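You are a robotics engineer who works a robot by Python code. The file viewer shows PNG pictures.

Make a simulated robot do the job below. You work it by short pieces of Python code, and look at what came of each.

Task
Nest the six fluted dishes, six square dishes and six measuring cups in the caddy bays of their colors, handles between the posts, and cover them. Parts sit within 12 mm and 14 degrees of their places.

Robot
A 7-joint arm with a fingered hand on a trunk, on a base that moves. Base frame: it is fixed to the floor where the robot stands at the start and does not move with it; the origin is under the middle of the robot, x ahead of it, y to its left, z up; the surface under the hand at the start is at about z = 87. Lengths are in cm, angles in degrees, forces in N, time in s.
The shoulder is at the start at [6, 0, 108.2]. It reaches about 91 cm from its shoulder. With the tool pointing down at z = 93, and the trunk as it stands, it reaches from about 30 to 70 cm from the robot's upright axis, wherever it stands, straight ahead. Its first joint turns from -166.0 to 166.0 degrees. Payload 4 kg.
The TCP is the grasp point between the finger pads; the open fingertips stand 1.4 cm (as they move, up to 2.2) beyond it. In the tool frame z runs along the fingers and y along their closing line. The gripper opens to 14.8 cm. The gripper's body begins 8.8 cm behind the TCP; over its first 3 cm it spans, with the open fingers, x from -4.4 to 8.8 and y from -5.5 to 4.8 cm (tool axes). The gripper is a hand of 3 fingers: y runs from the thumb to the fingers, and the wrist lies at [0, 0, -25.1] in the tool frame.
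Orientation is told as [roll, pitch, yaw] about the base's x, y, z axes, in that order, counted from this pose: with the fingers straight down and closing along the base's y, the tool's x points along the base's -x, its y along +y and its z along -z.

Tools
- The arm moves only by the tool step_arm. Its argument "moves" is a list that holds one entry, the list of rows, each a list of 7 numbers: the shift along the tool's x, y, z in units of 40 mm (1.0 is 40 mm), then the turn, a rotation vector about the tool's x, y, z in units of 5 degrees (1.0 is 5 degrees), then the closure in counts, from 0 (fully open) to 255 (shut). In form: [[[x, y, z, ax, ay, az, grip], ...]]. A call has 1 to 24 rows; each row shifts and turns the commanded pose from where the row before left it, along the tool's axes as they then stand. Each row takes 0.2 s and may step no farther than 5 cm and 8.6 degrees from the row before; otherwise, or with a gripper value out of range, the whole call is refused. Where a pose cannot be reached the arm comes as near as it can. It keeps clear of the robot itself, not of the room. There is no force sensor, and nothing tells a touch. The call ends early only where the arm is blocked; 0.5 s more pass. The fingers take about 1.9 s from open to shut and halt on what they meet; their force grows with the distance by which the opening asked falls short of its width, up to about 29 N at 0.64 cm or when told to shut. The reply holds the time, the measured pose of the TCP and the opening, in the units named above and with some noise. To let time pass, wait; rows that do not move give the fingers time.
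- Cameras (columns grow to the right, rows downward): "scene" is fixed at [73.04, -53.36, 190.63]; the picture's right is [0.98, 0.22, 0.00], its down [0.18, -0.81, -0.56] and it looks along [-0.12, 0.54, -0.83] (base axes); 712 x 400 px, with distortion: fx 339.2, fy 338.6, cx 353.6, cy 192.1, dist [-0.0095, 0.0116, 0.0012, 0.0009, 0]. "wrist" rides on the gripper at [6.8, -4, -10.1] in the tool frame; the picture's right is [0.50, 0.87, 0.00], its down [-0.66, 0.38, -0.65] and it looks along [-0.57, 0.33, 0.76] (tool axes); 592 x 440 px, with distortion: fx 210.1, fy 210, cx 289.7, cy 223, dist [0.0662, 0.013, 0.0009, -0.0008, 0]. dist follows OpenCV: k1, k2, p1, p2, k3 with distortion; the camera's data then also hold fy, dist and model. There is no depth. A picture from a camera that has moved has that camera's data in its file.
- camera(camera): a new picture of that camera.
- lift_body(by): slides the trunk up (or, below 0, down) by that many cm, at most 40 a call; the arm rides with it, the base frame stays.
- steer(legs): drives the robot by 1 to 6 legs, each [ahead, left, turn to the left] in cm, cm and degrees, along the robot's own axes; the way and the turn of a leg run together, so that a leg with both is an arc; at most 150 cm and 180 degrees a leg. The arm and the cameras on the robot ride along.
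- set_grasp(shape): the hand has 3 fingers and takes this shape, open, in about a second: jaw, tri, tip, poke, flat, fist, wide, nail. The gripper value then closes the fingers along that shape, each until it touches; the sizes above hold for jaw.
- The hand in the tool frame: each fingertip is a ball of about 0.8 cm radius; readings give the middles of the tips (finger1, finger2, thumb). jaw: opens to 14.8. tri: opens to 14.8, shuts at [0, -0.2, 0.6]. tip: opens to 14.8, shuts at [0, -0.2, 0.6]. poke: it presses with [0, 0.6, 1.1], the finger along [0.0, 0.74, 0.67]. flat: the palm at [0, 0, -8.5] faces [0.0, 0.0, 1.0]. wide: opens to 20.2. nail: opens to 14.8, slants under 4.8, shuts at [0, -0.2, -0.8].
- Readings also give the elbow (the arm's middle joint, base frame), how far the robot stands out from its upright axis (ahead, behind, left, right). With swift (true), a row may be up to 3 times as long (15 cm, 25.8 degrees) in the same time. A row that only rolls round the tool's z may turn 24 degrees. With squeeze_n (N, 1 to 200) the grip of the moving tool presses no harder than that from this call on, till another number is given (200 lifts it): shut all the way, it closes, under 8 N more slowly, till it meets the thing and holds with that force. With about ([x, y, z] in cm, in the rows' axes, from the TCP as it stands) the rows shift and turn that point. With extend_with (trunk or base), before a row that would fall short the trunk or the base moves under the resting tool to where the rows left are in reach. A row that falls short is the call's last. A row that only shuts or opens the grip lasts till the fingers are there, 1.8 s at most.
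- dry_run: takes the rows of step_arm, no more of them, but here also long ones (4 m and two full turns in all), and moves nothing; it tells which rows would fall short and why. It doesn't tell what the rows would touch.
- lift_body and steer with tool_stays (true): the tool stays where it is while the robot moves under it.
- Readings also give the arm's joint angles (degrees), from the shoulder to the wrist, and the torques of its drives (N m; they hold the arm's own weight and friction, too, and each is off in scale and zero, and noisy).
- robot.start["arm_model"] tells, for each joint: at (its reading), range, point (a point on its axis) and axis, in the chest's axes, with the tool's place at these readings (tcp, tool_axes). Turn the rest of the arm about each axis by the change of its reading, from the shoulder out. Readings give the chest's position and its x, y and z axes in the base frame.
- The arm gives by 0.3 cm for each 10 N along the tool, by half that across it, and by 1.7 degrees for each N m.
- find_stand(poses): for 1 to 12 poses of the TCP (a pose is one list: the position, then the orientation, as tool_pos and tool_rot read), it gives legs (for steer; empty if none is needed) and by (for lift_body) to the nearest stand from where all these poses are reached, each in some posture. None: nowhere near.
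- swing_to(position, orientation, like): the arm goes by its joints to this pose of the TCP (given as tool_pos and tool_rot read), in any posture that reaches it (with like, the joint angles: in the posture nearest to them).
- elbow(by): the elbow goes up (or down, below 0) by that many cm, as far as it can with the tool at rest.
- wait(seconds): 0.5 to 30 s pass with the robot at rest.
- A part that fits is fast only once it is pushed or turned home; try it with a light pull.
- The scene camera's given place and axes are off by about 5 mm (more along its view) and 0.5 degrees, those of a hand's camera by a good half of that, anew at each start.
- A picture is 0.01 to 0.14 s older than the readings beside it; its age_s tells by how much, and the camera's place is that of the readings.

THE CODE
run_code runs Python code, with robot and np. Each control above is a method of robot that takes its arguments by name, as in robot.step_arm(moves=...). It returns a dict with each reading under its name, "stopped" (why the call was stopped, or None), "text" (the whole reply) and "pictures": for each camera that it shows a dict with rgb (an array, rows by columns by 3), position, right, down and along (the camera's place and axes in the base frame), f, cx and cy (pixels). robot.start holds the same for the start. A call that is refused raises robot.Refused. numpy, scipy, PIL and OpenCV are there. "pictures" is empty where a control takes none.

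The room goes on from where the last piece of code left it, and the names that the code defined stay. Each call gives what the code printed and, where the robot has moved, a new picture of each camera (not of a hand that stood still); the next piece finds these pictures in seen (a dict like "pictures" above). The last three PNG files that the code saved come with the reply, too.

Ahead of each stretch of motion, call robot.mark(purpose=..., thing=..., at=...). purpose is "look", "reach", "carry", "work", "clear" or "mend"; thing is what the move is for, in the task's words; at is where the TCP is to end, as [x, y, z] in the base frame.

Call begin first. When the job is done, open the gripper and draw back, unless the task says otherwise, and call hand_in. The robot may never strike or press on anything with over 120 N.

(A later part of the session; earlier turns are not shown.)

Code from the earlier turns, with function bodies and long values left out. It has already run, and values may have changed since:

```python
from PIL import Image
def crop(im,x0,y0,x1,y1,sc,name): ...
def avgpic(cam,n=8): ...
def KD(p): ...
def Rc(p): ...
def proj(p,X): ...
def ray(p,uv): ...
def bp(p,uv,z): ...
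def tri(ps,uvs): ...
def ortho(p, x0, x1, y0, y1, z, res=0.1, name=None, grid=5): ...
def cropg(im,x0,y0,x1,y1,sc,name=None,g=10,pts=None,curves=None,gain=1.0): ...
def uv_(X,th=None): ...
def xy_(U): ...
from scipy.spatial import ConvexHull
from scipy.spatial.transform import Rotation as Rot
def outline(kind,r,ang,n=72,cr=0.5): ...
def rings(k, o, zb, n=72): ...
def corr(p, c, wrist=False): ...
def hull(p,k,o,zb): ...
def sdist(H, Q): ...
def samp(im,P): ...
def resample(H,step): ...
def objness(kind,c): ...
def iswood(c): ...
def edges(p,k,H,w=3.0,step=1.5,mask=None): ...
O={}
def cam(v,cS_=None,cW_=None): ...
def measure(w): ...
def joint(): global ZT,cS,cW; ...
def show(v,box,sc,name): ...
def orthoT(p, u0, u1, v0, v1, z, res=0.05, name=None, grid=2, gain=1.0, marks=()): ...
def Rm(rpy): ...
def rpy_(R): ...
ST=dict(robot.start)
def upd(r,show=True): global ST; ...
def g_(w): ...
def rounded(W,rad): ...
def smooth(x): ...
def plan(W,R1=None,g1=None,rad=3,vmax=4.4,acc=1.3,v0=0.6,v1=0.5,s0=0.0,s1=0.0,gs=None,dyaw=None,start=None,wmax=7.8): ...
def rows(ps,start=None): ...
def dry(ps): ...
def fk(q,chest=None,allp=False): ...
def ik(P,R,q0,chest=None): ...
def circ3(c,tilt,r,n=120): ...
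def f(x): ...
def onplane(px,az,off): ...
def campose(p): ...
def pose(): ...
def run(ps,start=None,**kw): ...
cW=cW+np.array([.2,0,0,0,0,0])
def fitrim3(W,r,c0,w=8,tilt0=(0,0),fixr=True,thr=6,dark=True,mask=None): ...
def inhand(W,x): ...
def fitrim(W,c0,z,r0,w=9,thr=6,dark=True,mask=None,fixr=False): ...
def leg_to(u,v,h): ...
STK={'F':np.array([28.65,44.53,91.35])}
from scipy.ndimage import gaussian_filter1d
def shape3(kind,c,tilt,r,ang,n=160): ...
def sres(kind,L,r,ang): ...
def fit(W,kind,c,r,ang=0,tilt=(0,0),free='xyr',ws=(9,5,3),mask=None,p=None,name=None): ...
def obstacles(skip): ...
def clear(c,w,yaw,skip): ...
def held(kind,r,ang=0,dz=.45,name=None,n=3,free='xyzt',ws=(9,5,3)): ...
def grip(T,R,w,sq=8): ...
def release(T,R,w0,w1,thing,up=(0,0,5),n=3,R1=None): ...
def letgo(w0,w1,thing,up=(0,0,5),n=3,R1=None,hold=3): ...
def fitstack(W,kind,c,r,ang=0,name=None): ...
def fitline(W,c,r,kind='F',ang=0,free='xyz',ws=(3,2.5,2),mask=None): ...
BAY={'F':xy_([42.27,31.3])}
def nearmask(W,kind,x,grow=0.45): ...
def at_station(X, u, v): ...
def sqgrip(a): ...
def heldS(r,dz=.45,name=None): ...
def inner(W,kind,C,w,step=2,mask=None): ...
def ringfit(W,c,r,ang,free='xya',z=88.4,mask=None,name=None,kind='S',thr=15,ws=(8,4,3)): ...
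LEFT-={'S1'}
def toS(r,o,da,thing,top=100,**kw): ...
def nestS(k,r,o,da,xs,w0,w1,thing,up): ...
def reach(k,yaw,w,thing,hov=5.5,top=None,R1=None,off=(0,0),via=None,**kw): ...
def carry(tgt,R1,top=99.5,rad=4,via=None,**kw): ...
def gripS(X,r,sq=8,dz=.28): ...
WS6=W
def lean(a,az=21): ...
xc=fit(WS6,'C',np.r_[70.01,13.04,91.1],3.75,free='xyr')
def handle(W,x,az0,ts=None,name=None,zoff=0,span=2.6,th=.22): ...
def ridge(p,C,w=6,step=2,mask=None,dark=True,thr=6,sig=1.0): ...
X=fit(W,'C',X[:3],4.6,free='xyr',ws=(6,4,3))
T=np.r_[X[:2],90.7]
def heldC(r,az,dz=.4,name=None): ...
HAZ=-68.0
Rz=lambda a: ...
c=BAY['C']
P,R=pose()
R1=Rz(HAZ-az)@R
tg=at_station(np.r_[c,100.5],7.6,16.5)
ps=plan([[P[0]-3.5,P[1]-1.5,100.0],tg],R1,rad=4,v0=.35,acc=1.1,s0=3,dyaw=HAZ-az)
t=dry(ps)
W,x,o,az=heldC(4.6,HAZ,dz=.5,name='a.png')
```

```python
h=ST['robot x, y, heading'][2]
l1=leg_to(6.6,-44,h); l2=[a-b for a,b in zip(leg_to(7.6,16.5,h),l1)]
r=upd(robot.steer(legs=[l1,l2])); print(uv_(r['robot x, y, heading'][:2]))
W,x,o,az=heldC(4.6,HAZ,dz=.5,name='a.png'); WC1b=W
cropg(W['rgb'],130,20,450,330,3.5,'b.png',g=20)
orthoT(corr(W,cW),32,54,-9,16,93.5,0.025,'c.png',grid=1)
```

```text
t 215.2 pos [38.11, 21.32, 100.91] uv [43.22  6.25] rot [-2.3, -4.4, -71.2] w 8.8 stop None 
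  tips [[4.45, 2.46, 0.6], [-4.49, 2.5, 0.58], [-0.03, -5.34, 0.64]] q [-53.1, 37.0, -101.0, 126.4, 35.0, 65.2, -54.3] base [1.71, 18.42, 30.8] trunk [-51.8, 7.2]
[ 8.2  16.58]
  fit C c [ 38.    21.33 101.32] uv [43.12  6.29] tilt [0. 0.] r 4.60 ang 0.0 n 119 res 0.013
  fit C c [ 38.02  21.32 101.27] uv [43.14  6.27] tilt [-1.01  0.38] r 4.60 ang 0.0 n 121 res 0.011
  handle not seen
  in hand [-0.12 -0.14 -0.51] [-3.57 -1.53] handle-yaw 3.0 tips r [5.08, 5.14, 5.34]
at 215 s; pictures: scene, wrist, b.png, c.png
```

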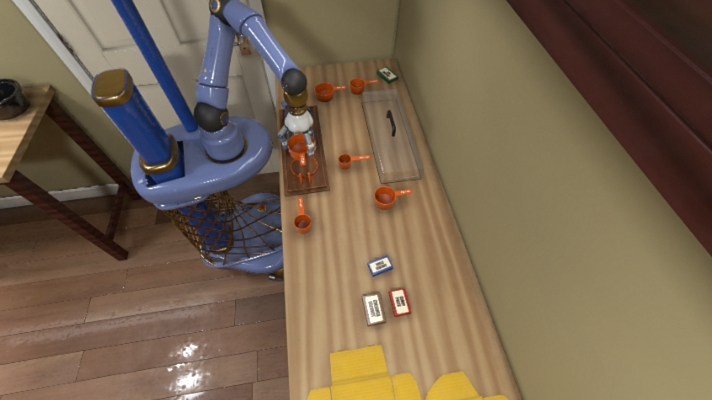

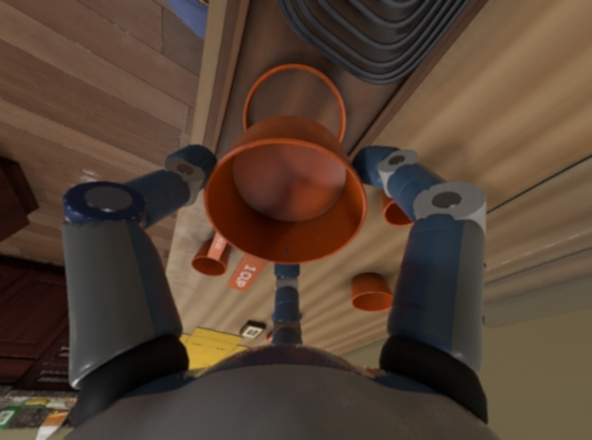

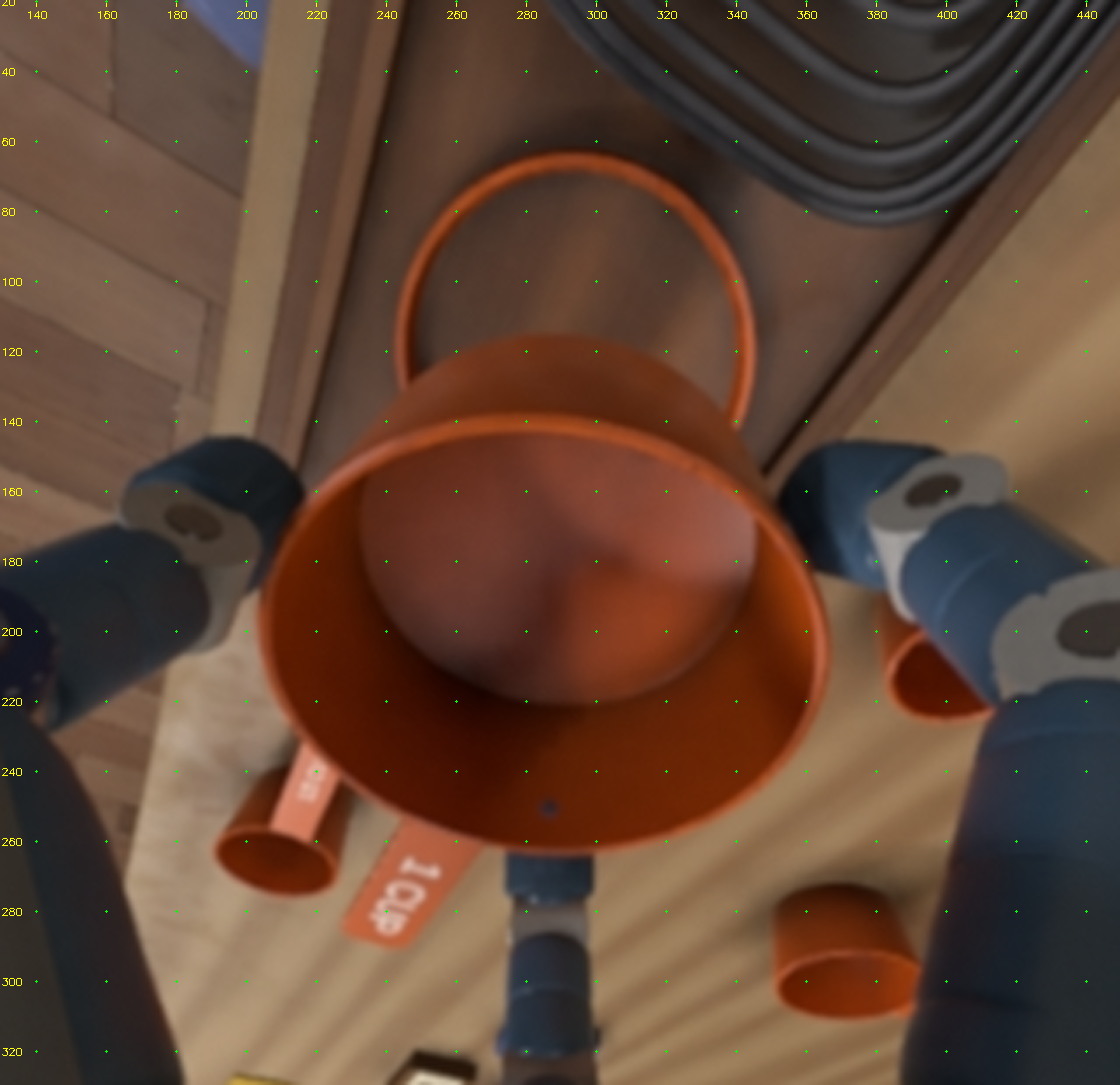

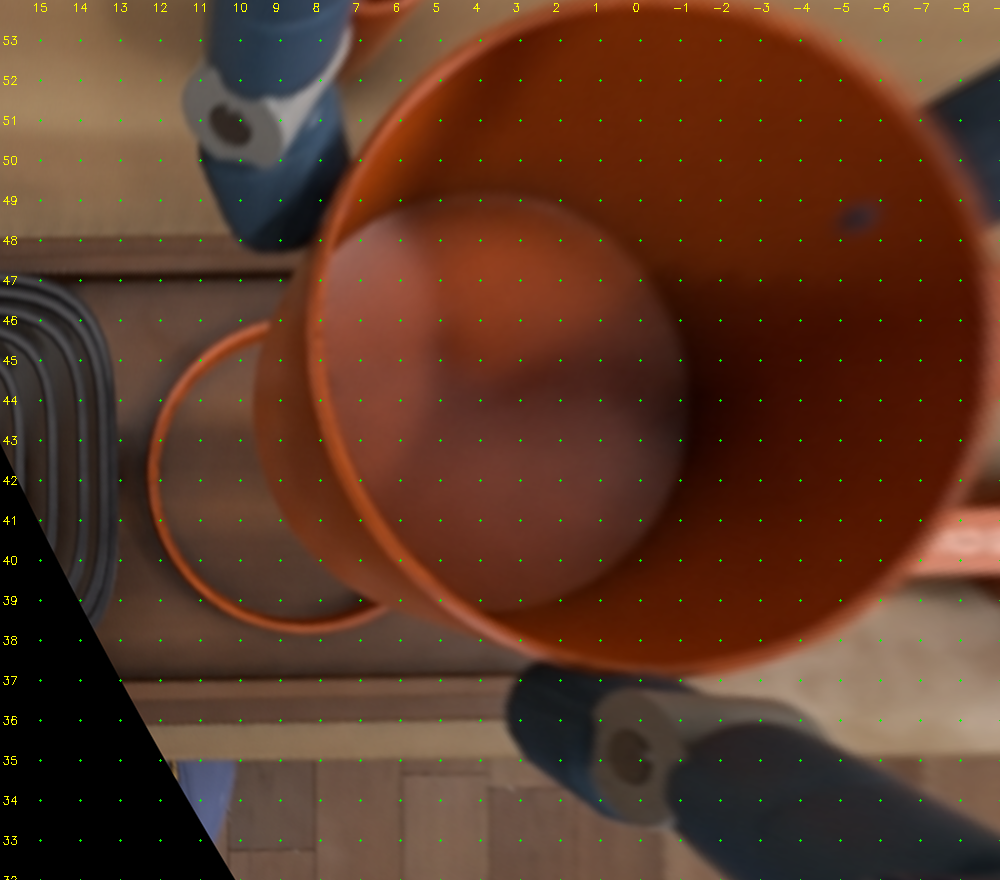

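```python
xr=ringfit(W,BAY['C'],5.0,0,free='xyr',kind='C',thr=6,z=88.5,mask=nearmask(W,'C',x,1.0),ws=(10,5,3))
xr=ringfit(W,xr[:2],5.0,0,free='xy',kind='C',thr=6,z=88.5,mask=nearmask(W,'C',x,1.0),ws=(5,3))
P,R=pose(); az=rpy_(R)[2]+2.9
R1=Rz(HAZ-az)@R; T=np.r_[xr[:2],94.9]-R1@o
run(plan([T+[0,0,2],T],R1,vmax=1.8,v1=.3,s1=1.5))
W,x,o,az=heldC(4.6,HAZ,dz=.5,name='a.png'); WC1c=W
cropg(W['rgb'],190,210,330,330,8,'b.png',g=10)
orthoT(corr(W,cW),37,49,-6,4,93.5,0.0125,'c.png',grid=1,gain=1.2)
```

```text
ring [37.53 21.48] uv [42.73  6.61] r 4.99 ang 0.0 n 90 res 0.001
  ring [37.54 21.47] uv [42.74  6.6 ] r 5.00 ang 0.0 n 89 res 0.002
t 216.5 pos [37.51, 21.46, 94.59] uv [42.71  6.59] rot [-2.5, -4.4, -70.7] w 8.8 stop None 
  tips [[4.45, 2.46, 0.6], [-4.49, 2.5, 0.58], [-0.03, -5.34, 0.64]] q [-46.7, 37.8, -89.1, 132.6, 41.6, 54.7, -57.6] base [1.72, 18.39, 30.8] trunk [-51.8, 7.2]
  cam pose [37.53 21.73 94.29] [ -2.59  -4.39 -70.87] err [-0.09  0.14 -0.09] g 112
  fit C c [37.41 21.62 94.88] uv [42.68  6.77] tilt [0. 0.] r 4.60 ang 0.0 n 126 res 0.022
  fit C c [37.43 21.63 94.87] uv [42.69  6.78] tilt [-0.82  0.98] r 4.60 ang 0.0 n 125 res 0.013
  handle az -68.2 width 1.95 n 10 spread 0.02 cor -0.03
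  in hand [-0.1  -0.16 -0.57] [-3.94 -1.39] handle-yaw 2.7 tips r [5.08, 5.14, 5.34]
at 217 s; pictures: scene, wrist, a.png, b.png, c.png
```

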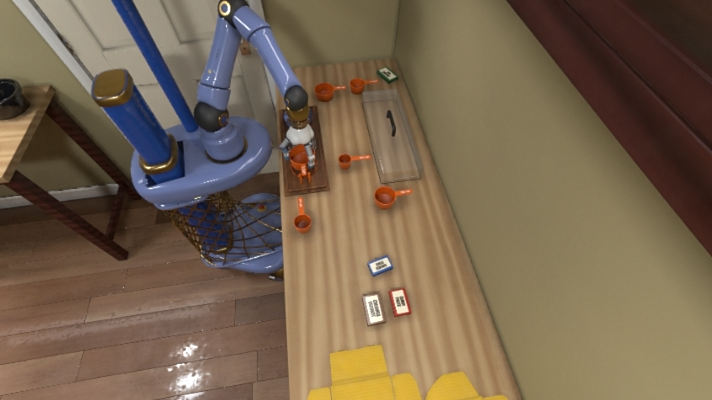

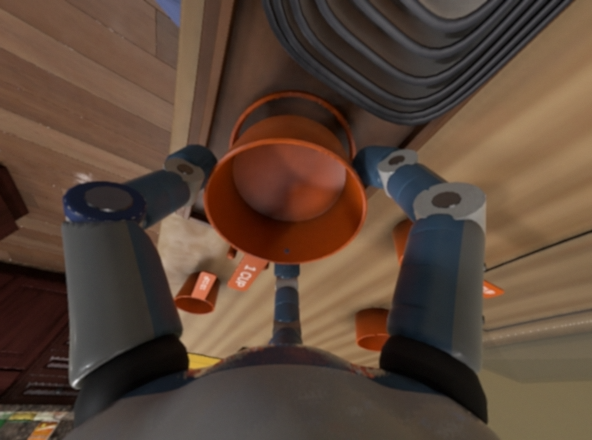

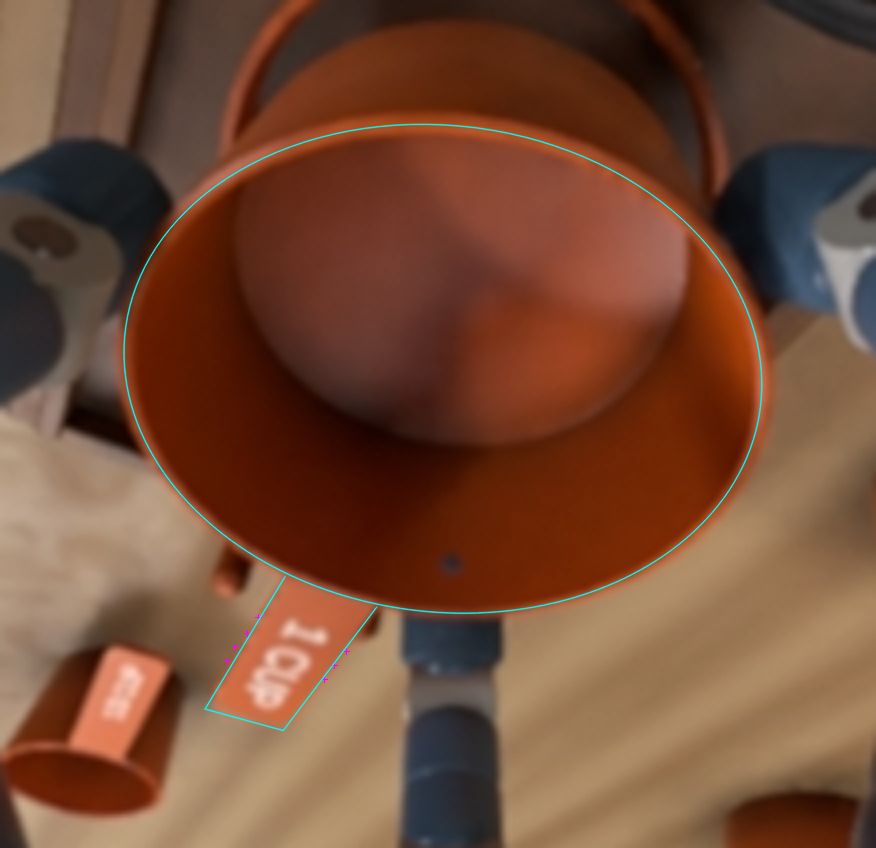

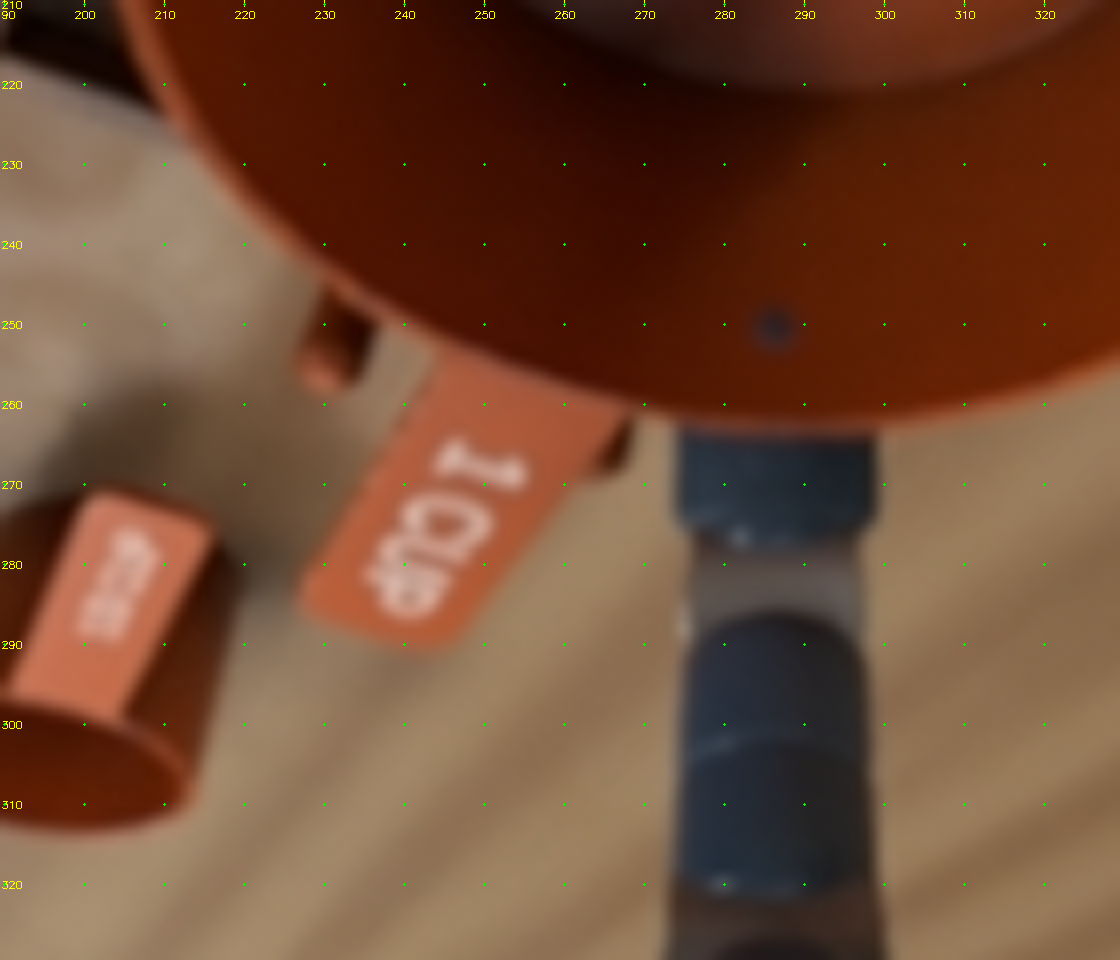

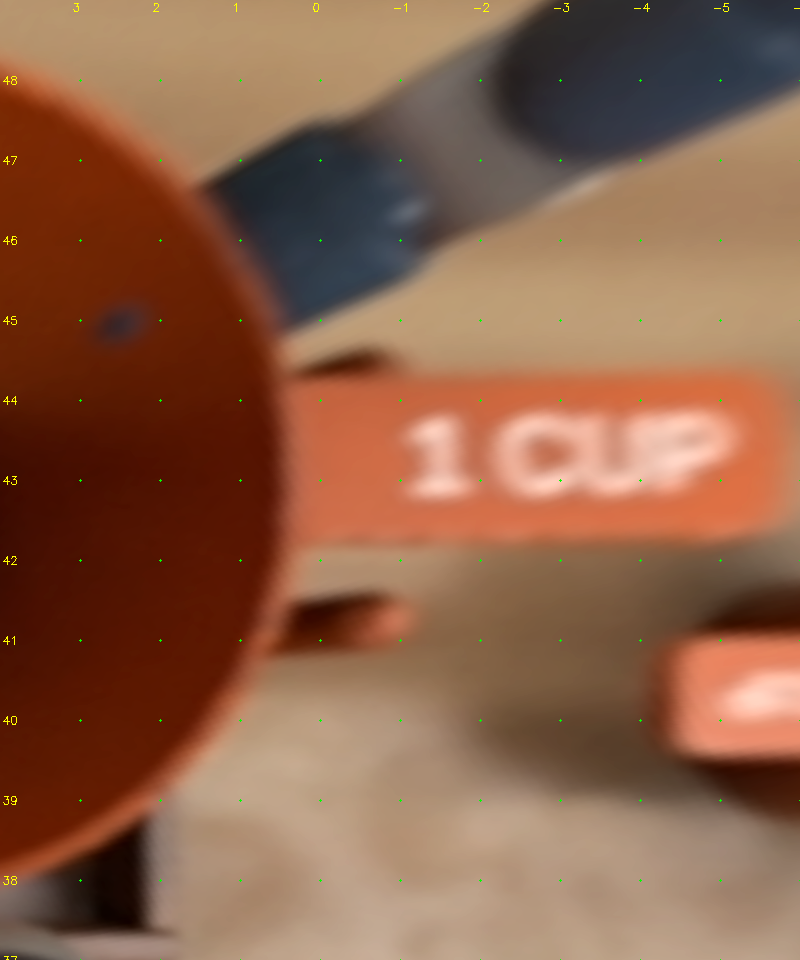

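```python
xr=ringfit(W,xr[:2],5.0,0,free='xy',kind='C',thr=6,z=88.5,mask=nearmask(W,'C',x,1.3),ws=(5,3))
hu=uv_(x[:2]+7.55*np.array([np.cos(np.radians(az)),np.sin(np.radians(az))])); print(hu,uv_(corr(W,cW)['position']))
P,R=pose(); d=np.r_[xy_([42.80-hu[0],uv_(xr[:2])[1]-uv_(x[:2])[1]]),91.93-x[2]]; print(d)
T=P+d
run(plan([T+[0,0,2.4],T],R,vmax=1.0,v0=.3,v1=.25,start=(P,R),rad=.3),start=(P,R))
W,x,o,az=heldC(4.6,HAZ,dz=.5,name='a.png')
cropg(W['rgb'],190,210,330,330,8,'b.png',g=10)
```

```text
ring [37.46 21.57] uv [42.7   6.71] r 5.00 ang 0.0 n 55 res 0.013
[42.8  -0.77] [ 39.68  14.74 104.22]
[ 0.02 -0.07 -2.94]
t 217.7 pos [37.59, 21.55, 91.58] uv [42.82  6.65] rot [-2.3, -4.4, -70.8] w 8.8 stop None 
  tips [[4.45, 2.46, 0.6], [-4.49, 2.5, 0.58], [-0.03, -5.34, 0.64]] q [-42.0, 38.3, -82.3, 134.3, 45.4, 49.8, -59.9] base [1.72, 18.4, 30.8] trunk [-51.8, 7.2]
  cam pose [37.53 21.67 91.47] [ -2.48  -4.33 -70.8 ] err [-0.03  0.    0.12] g 112
  fit C c [37.39 21.55 92.08] uv [42.63  6.72] tilt [0. 0.] r 4.60 ang 0.0 n 182 res 0.020
  fit C c [37.39 21.58 92.12] uv [42.64  6.75] tilt [0.06 0.72] r 4.60 ang 0.0 n 184 res 0.012
  handle not seen
  in hand [-0.08 -0.19 -0.64] [-4.61 -1.81] handle-yaw 2.8 tips r [5.08, 5.14, 5.34]
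at 218 s; pictures: scene, wrist, b.png
```

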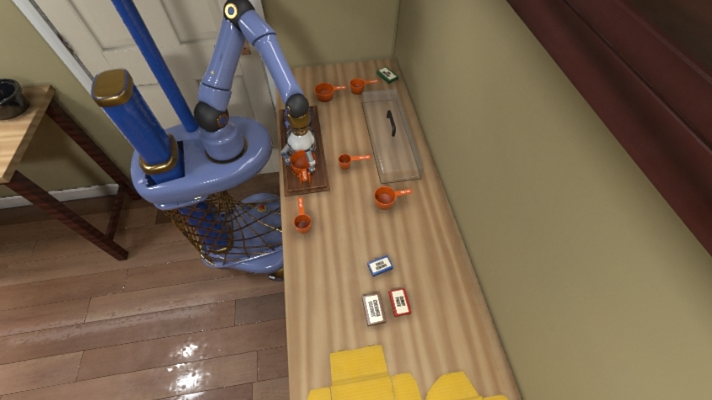

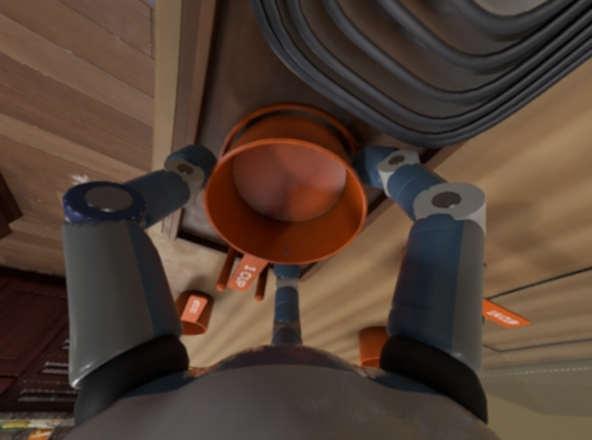

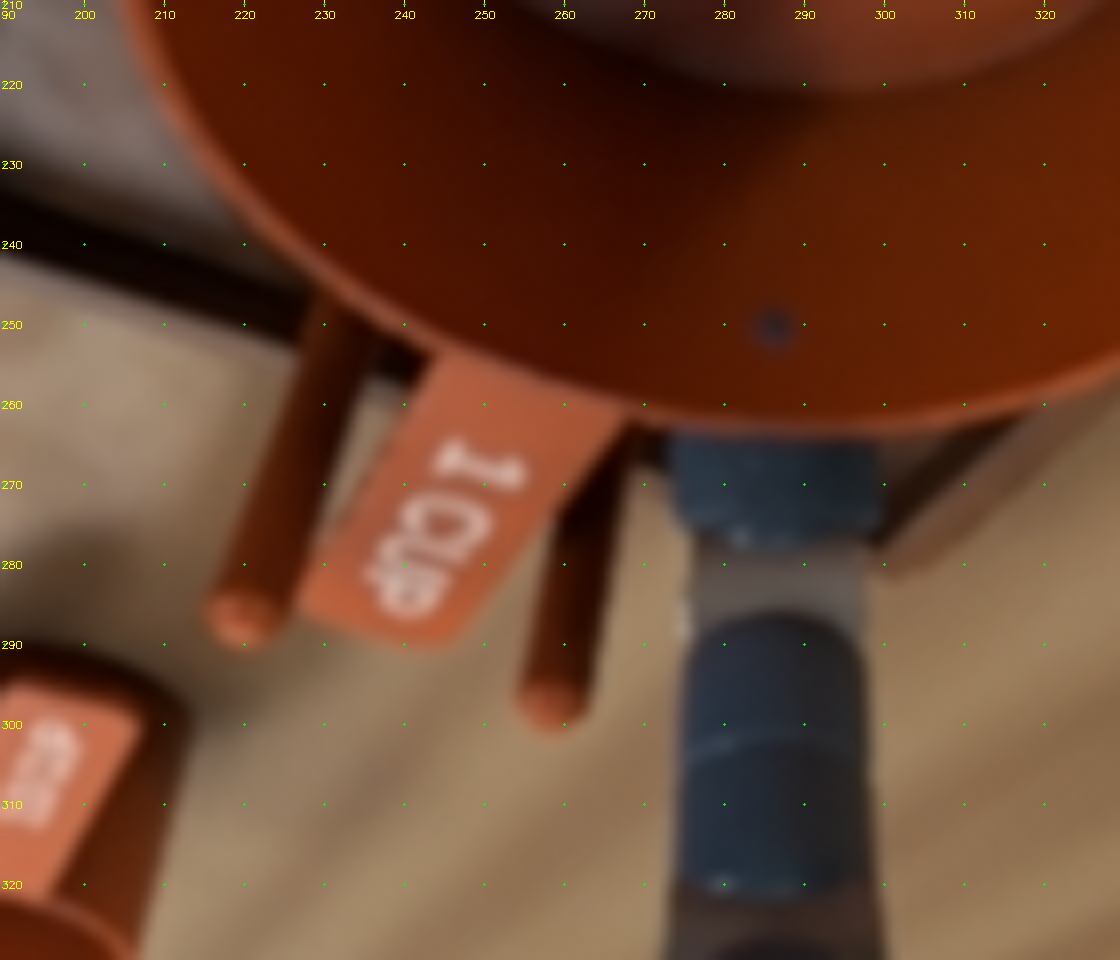

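```python
P,R=pose()
letgo(8.3,10.1,'largest measuring cup',up=(0.0,0.0,7),n=2,hold=3)
W=avgpic('wrist',6); WC1d=W
x=fit(W,'C',np.r_[x[:2],91.9],4.6,free='xyz',ws=(8,4,3)); x=fit(W,'C',x[:3],4.6,free='xyzt',ws=(4,3),name='a.png')
STK['C']=x[:3].copy(); LEFT-={'C1'}
a=orthoT(corr(W,cW),36,50,-6,13,93.35,0.02,grid=1,gain=1.2); b=orthoT(corr(W,cW),36,50,-6,13,x[2],0.02,grid=1,gain=1.2)
Image.fromarray(np.r_[a,b]).save('b.png'); print(uv_(corr(W,cW)['position']))
```

```text
t 220.8 pos [37.42, 21.64, 98.5] uv [42.69  6.79] rot [-2.3, -4.4, -70.8] w 10.21 stop None 
  tips [[5.12, 2.93, 0.68], [-4.97, 2.88, 0.59], [0.04, -5.88, 0.63]] q [-52.7, 36.2, -97.8, 129.5, 36.0, 60.8, -54.5] base [1.72, 18.4, 30.8] trunk [-51.8, 7.2]
  cam pose [37.42 21.63 98.51] [ -2.39  -4.29 -70.8 ] err [-0.11 -0.04  0.04] g 81
  fit C c [37.34 21.4  92.08] uv [42.53  6.59] tilt [0. 0.] r 4.60 ang 0.0 n 151 res 0.002
  fit C c [37.35 21.4  92.06] uv [42.53  6.59] tilt [-0.2   0.05] r 4.60 ang 0.0 n 152 res 0.005
[ 39.49  14.66 108.44]
at 221 s; pictures: scene, wrist, a.png, b.png
```

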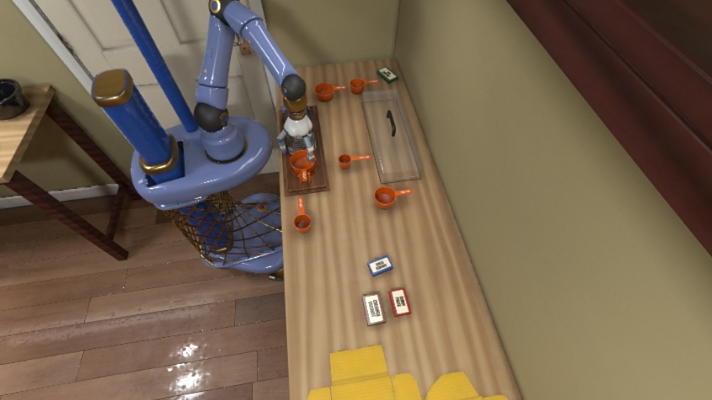

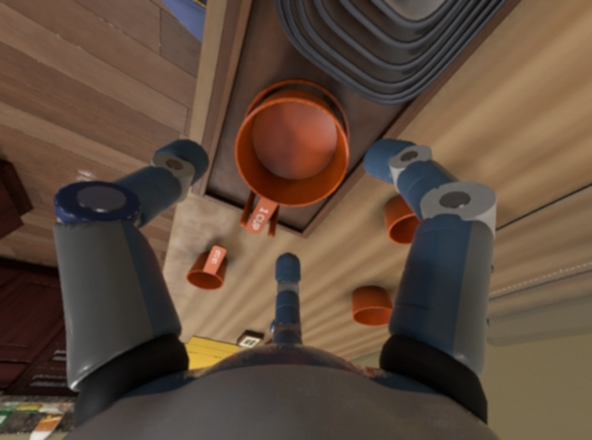

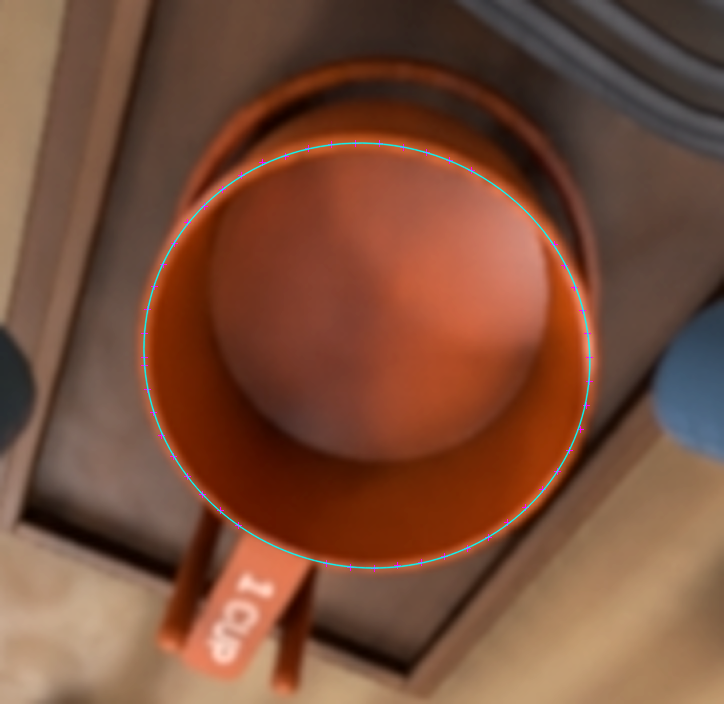

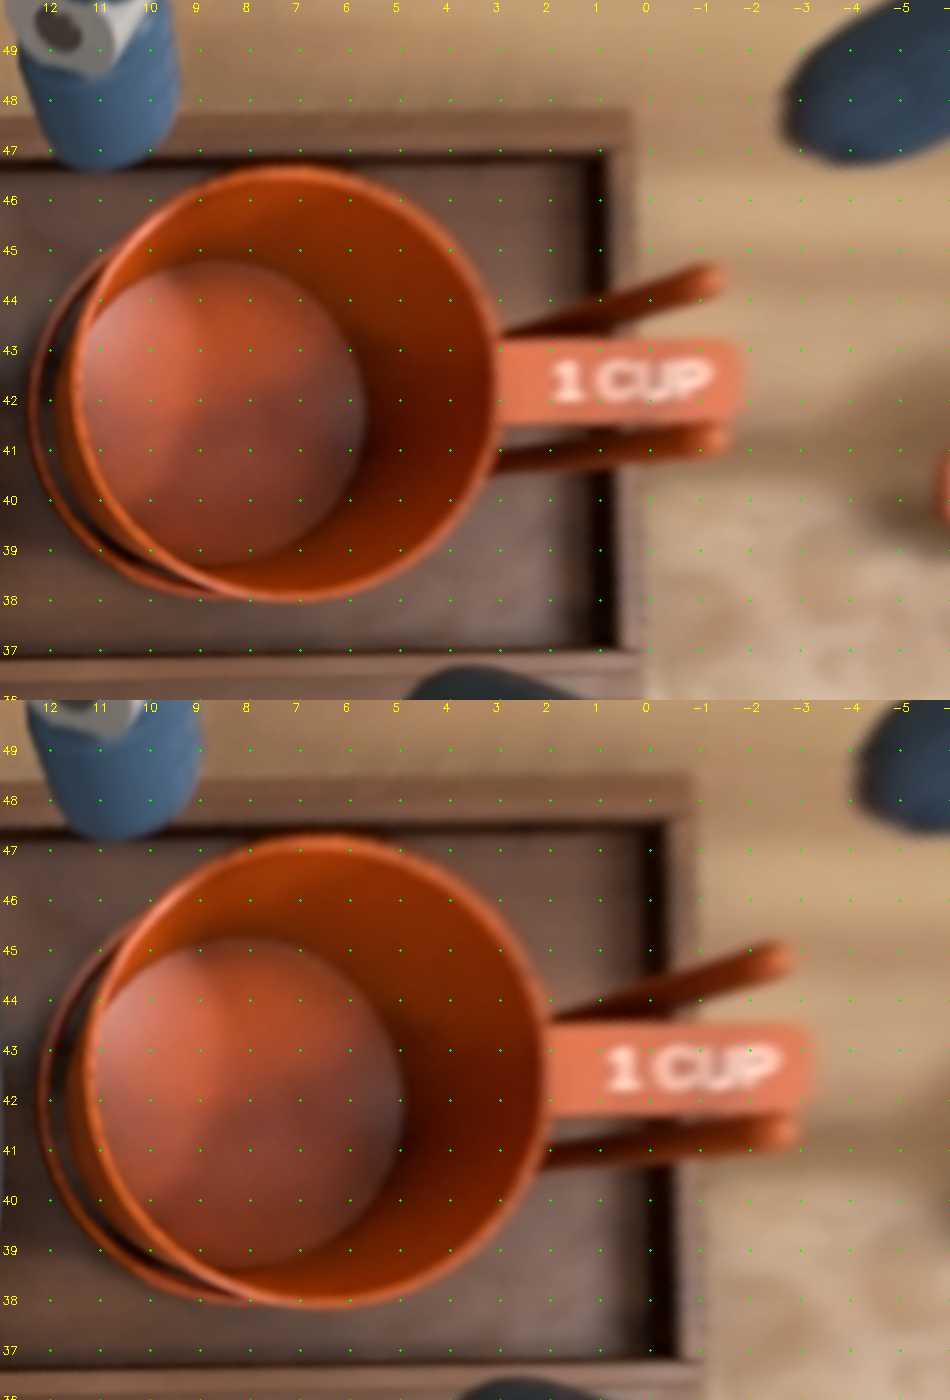

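```python
STK['C']=np.array([37.36,21.42,91.98])
O['C2'][:2]=[34.25,62.7]
print(clear(O['C2'][:2],10.1,-72.5,['C2']))
W=reach('C2',-72.5,10.1,'3/4 measuring cup',top=98.8,hov=5.3); WC2=W
X=fit(W,'C',np.r_[O['C2'][:2],91.17],4.17,free='xyr',ws=(14,6,3)); az=handle(W,X,17.5,name='a.png')
```

```text
(8.2, 'C4')
t 223.9 pos [34.54, 62.5, 96.35] uv [54.64 45.97] rot [0.2, -0.4, -72.7] w 10.22 stop None 
  tips [[5.12, 2.93, 0.68], [-4.97, 2.88, 0.59], [0.04, -5.88, 0.63]] q [-70.9, 59.6, -79.9, 91.0, 59.1, 80.6, -1.3] base [1.72, 18.4, 30.8] trunk [-51.8, 7.2]
  cam pose [34.53 62.66 96.37] [  0.05  -0.25 -72.7 ] err [ 0.28 -0.04 -0.04] g 81
  fit C c [34.19 62.67 91.17] uv [54.38 46.26] tilt [0. 0.] r 4.18 ang 0.0 n 98 res 0.013
  handle az 20.2 width 1.88 n 21 spread 0.01 cor 0.04
at 224 s; pictures: scene, wrist, a.png
```

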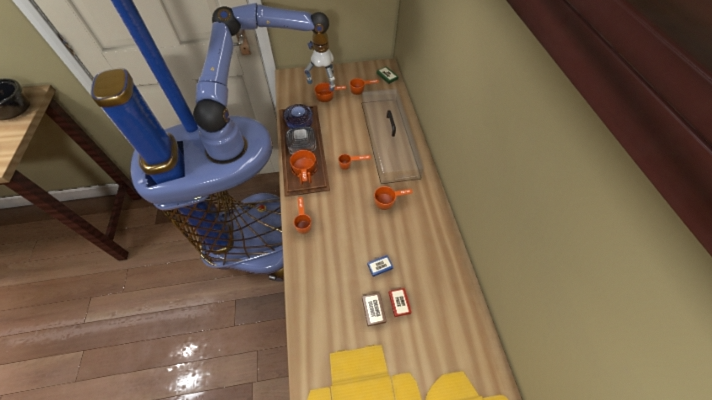

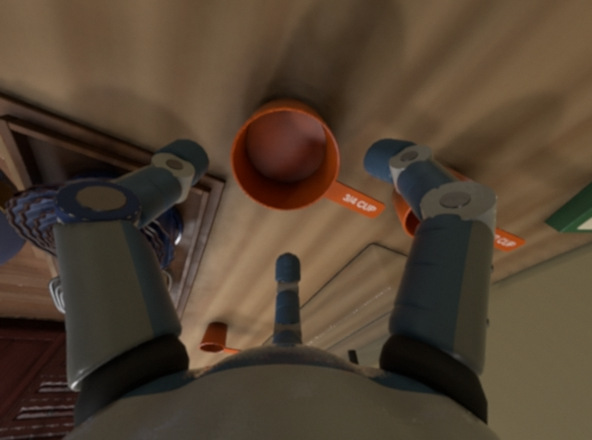

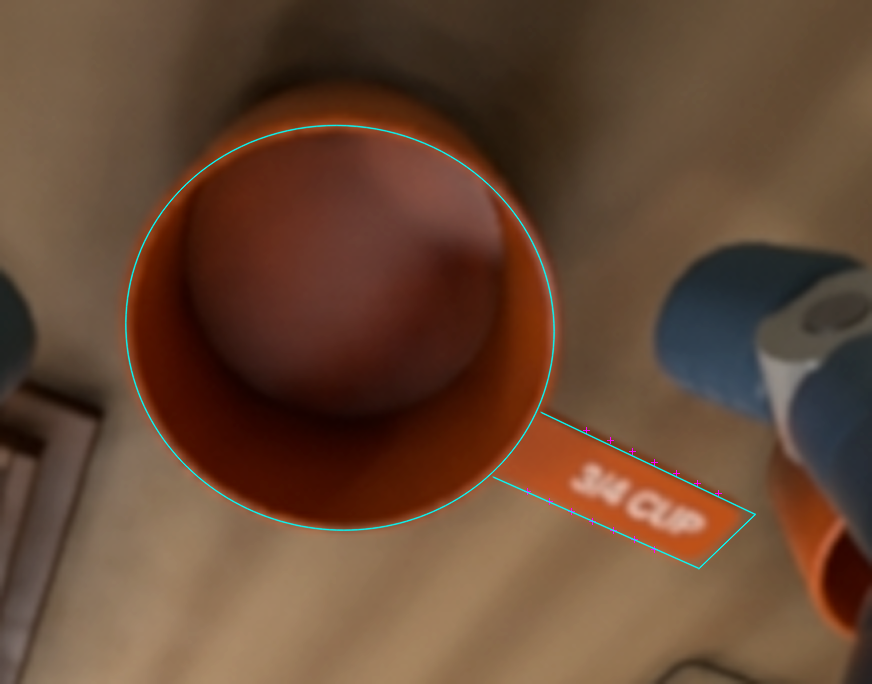

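```python
def gripC(X,az,sq=6,dz=.12):
    R=Rm([0,0,az-90]); T=np.r_[X[:2],X[2]-dz]; w=2*(X[5]+.12)
    grip(T,R,w-1.15,sq=sq)
    W,x,o,az=heldC(X[5],az,dz=dz,name='a.png')
    print('asked',round(w-1.15,2),'read',ST['grip_width'])
    return W,x,o,az,w
W,x,o,az,w=gripC(X,az)
```

```text
t 226.3 pos [34.31, 62.5, 90.94] uv [54.43 46.05] rot [0.2, 0.3, -69.9] w 7.82 stop None 
  tips [[4.18, 2.42, 0.6], [-4.11, 2.28, 0.62], [0.02, -4.78, 0.57]] q [-70.6, 63.0, -75.6, 94.7, 63.6, 74.9, -6.6] base [1.72, 18.4, 30.8] trunk [-51.8, 7.2]
  cam pose [34.29 62.61 90.92] [  0.02   0.25 -69.96] err [ 0.09 -0.07 -0.13] g 127
  fit C c [34.38 62.61 91.23] uv [54.53 46.13] tilt [0. 0.] r 4.18 ang 0.0 n 110 res 0.015
  fit C c [34.38 62.61 91.24] uv [54.53 46.13] tilt [-0.01  0.06] r 4.18 ang 0.0 n 110 res 0.013
  handle az 19.1 width 1.90 n 21 spread 0.02 cor 0.07
  in hand [-0.02  0.09 -0.31] [0.24 0.09] handle-yaw 89.0 tips r [4.83, 4.7, 4.78]
asked 7.45 read 7.82
at 226 s; pictures: scene, wrist, a.png
```

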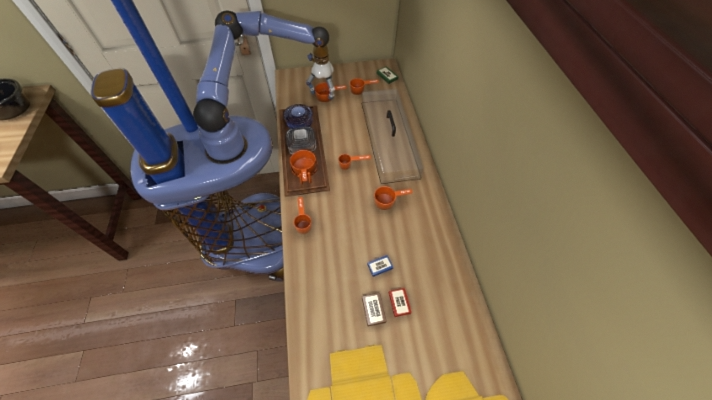

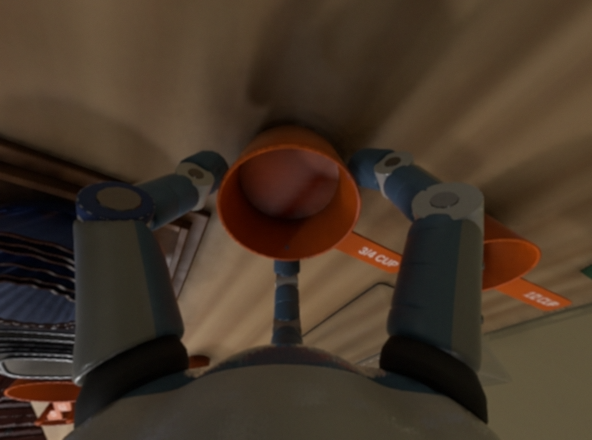

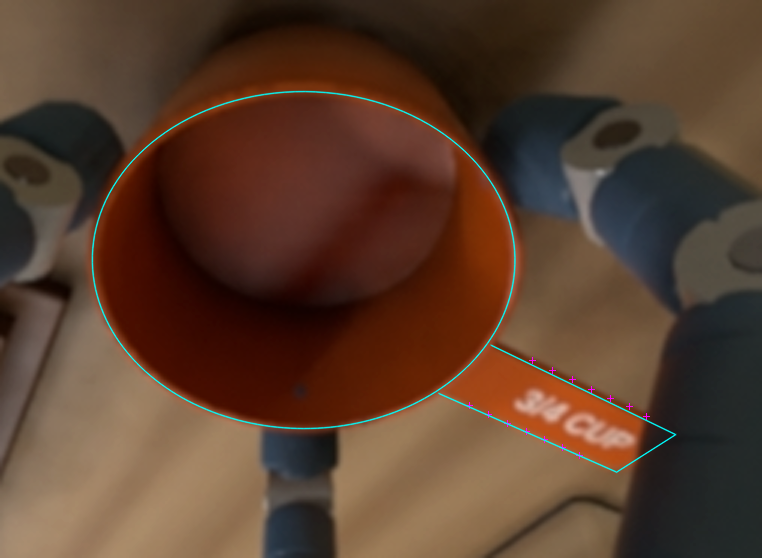

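```python
def toC(r,o,az,thing,top=100.3,**kw):
    c=STK['C']; P,R=pose(); dy=HAZ-az; dy=dy if abs(dy)<200 else dy+360; R1=Rm([0,0,rpy_(R)[2]+dy]); t=np.r_[c[:2],c[2]+5.3]-R1@o
    robot.mark(purpose='carry',thing=thing,at=[float(t[0]),float(t[1]),float(c[2]+1.65)])
    carry(t,R1,top=top,dyaw=dy,**kw)
    W,x,o,az=heldC(r,HAZ,dz=-o[2],name='a.png')
    xs=fit(W,'C',c,r+.43,free='xy',ws=(5,3,2),mask=nearmask(W,'C',x,.5),name='b.png')
    orthoT(corr(W,cW),36,50,-6,13,93.5,0.02,'c.png',grid=1,gain=1.2); print('cam',uv_(corr(W,cW)['position']))
    return W,x,o,az,xs
W,x,o,az,xs=toC(4.18,o,az,'3/4 measuring cup')
```

```text
t 230.1 pos [37.38, 21.41, 97.01] uv [42.57  6.59] rot [0.1, 0.0, -156.6] w 7.82 stop None 
  tips [[4.18, 2.42, 0.6], [-4.11, 2.28, 0.62], [0.02, -4.78, 0.57]] q [-44.5, 51.7, -101.2, 131.7, 53.9, 72.5, 11.9] base [1.72, 18.4, 30.8] trunk [-51.8, 7.2]
  cam pose [37.53 21.52 96.97] [  -0.05    0.17 -156.62] err [ 0.18  0.01 -0.  ] g 127
  fit C c [37.62 21.42 97.34] uv [42.8   6.51] tilt [0. 0.] r 4.18 ang 0.0 n 164 res 0.024
  fit C c [37.59 21.39 97.26] uv [42.76  6.5 ] tilt [-0.81  0.61] r 4.18 ang 0.0 n 164 res 0.012
  handle az -67.5 width 1.90 n 9 spread 0.02 cor 0.06
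  in hand [ 0.01  0.14 -0.3 ] [ 1.05 -0.54] handle-yaw 89.1 tips r [4.83, 4.7, 4.78]
  fit C c [37.4  21.52 91.98] uv [42.63  6.69] tilt [0. 0.] r 4.61 ang 0.0 n 82 res 0.016
cam [ 49.56  10.79 107.32]
at 230 s; pictures: scene, wrist, a.png, b.png, c.png
```

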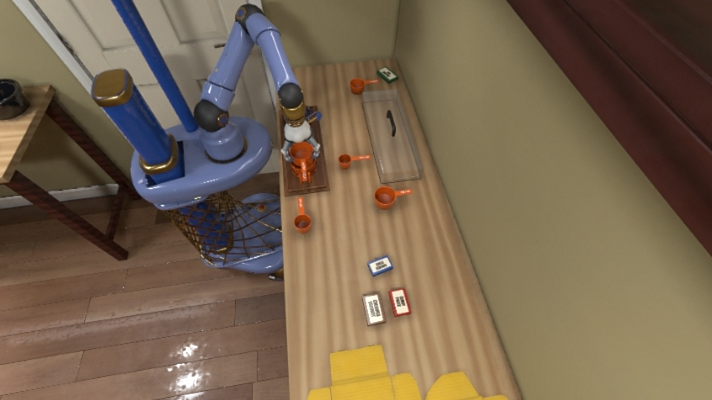

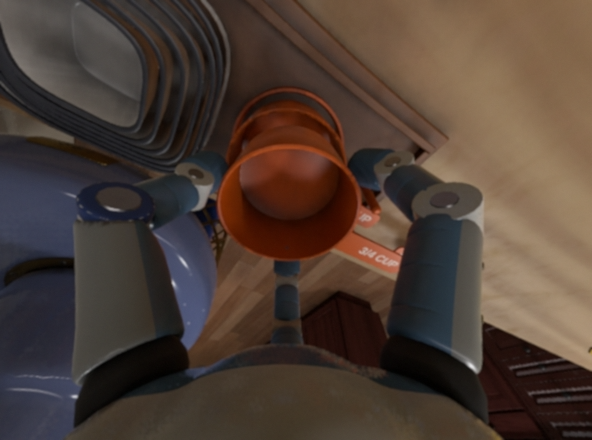

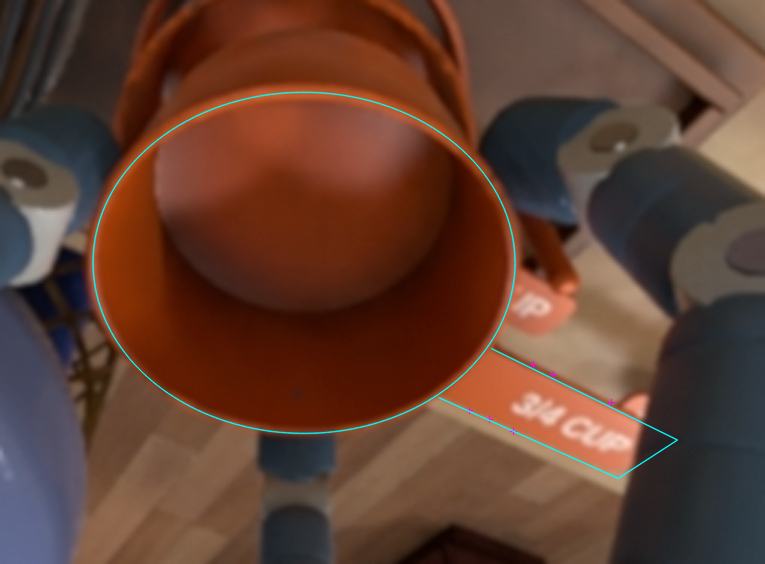

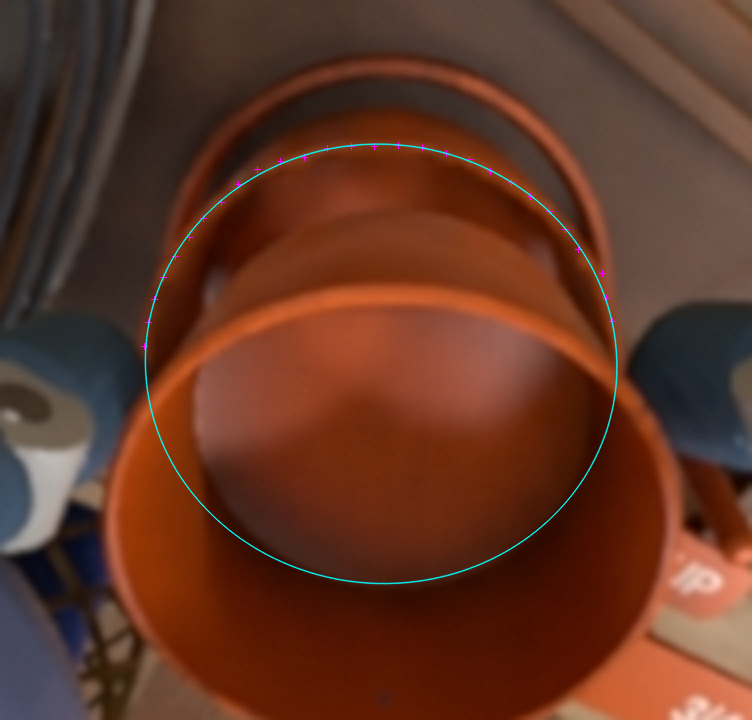

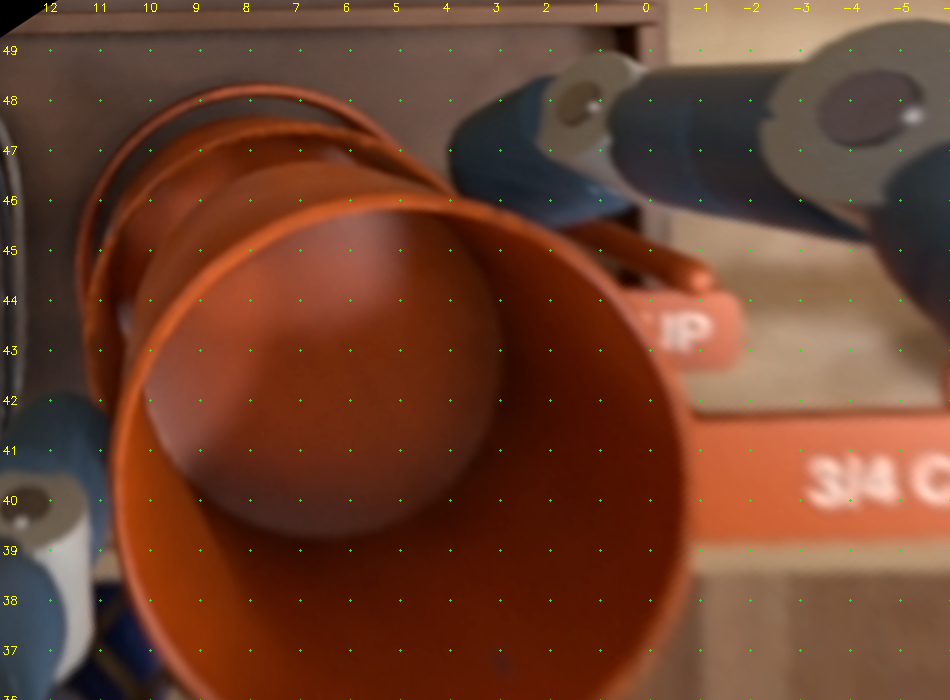

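```python
def lowerC(r,x,o,az,xs,slot,vpost=-0.97,gap=1.68,c=None):
    P,R=pose(); c=xs[:2] if c is None else c; cu=uv_(c)
    az1=21-90+np.degrees(np.arctan2(slot-cu[0],cu[1]-vpost)); R1=Rm([0,0,rpy_(R)[2]+az1-az])
    T=np.r_[c,STK['C'][2]+gap]-R1@np.r_[o[:2],0]; print('aim',az1,T)
    run(plan([T+[0,0,2.6],T],R1,vmax=1.4,v0=.3,v1=.25,s1=2.3,start=(P,R),rad=.4),start=(P,R))
    return lookC(r,o,az1)
def lookC(r,o,az1):
    W,x,o,az=heldC(r,az1,dz=-o[2],name='a.png'); p=corr(W,cW)
    e=np.array([np.cos(np.radians(az)),np.sin(np.radians(az))]); hu=uv_(x[:2]+7.6*e); print('handle at posts',hu,'cam',uv_(p['position']))
    a=orthoT(p,38,48,-5,5,93.5,0.0125,grid=.5,gain=1.2); Image.fromarray(a).save('c.png')
    cropg(W['rgb'],310,190,430,300,8,'b.png',g=10)
    return W,x,o,az
W,x,o,az=lowerC(4.18,x,o,az,xs,42.86)
```

```text
aim -67.28185443463485 [37.34 21.65 93.66]
t 231.2 pos [37.23, 21.55, 93.61] uv [42.48  6.78] rot [0.1, 0.1, -156.6] w 7.82 stop None 
  tips [[4.18, 2.42, 0.6], [-4.11, 2.28, 0.62], [0.02, -4.78, 0.57]] q [-42.6, 52.3, -95.5, 134.5, 58.4, 67.9, 9.8] base [1.72, 18.4, 30.8] trunk [-51.8, 7.2]
  cam pose [37.45 21.51 93.74] [   0.02    0.13 -156.54] err [ 0.11 -0.14  0.08] g 127
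  fit C c [37.53 21.42 94.11] uv [42.71  6.54] tilt [0. 0.] r 4.18 ang 0.0 n 178 res 0.025
  fit C c [37.52 21.38 94.03] uv [42.69  6.52] tilt [-0.66  0.88] r 4.18 ang 0.0 n 177 res 0.013
  handle not seen
  in hand [ 0.01  0.14 -0.29] [ 1.2  -0.23] handle-yaw 89.3 tips r [4.83, 4.7, 4.78]
handle at posts [42.92 -1.08] cam [ 49.48  10.83 104.08]
at 231 s; pictures: scene, wrist, c.png, b.png
```

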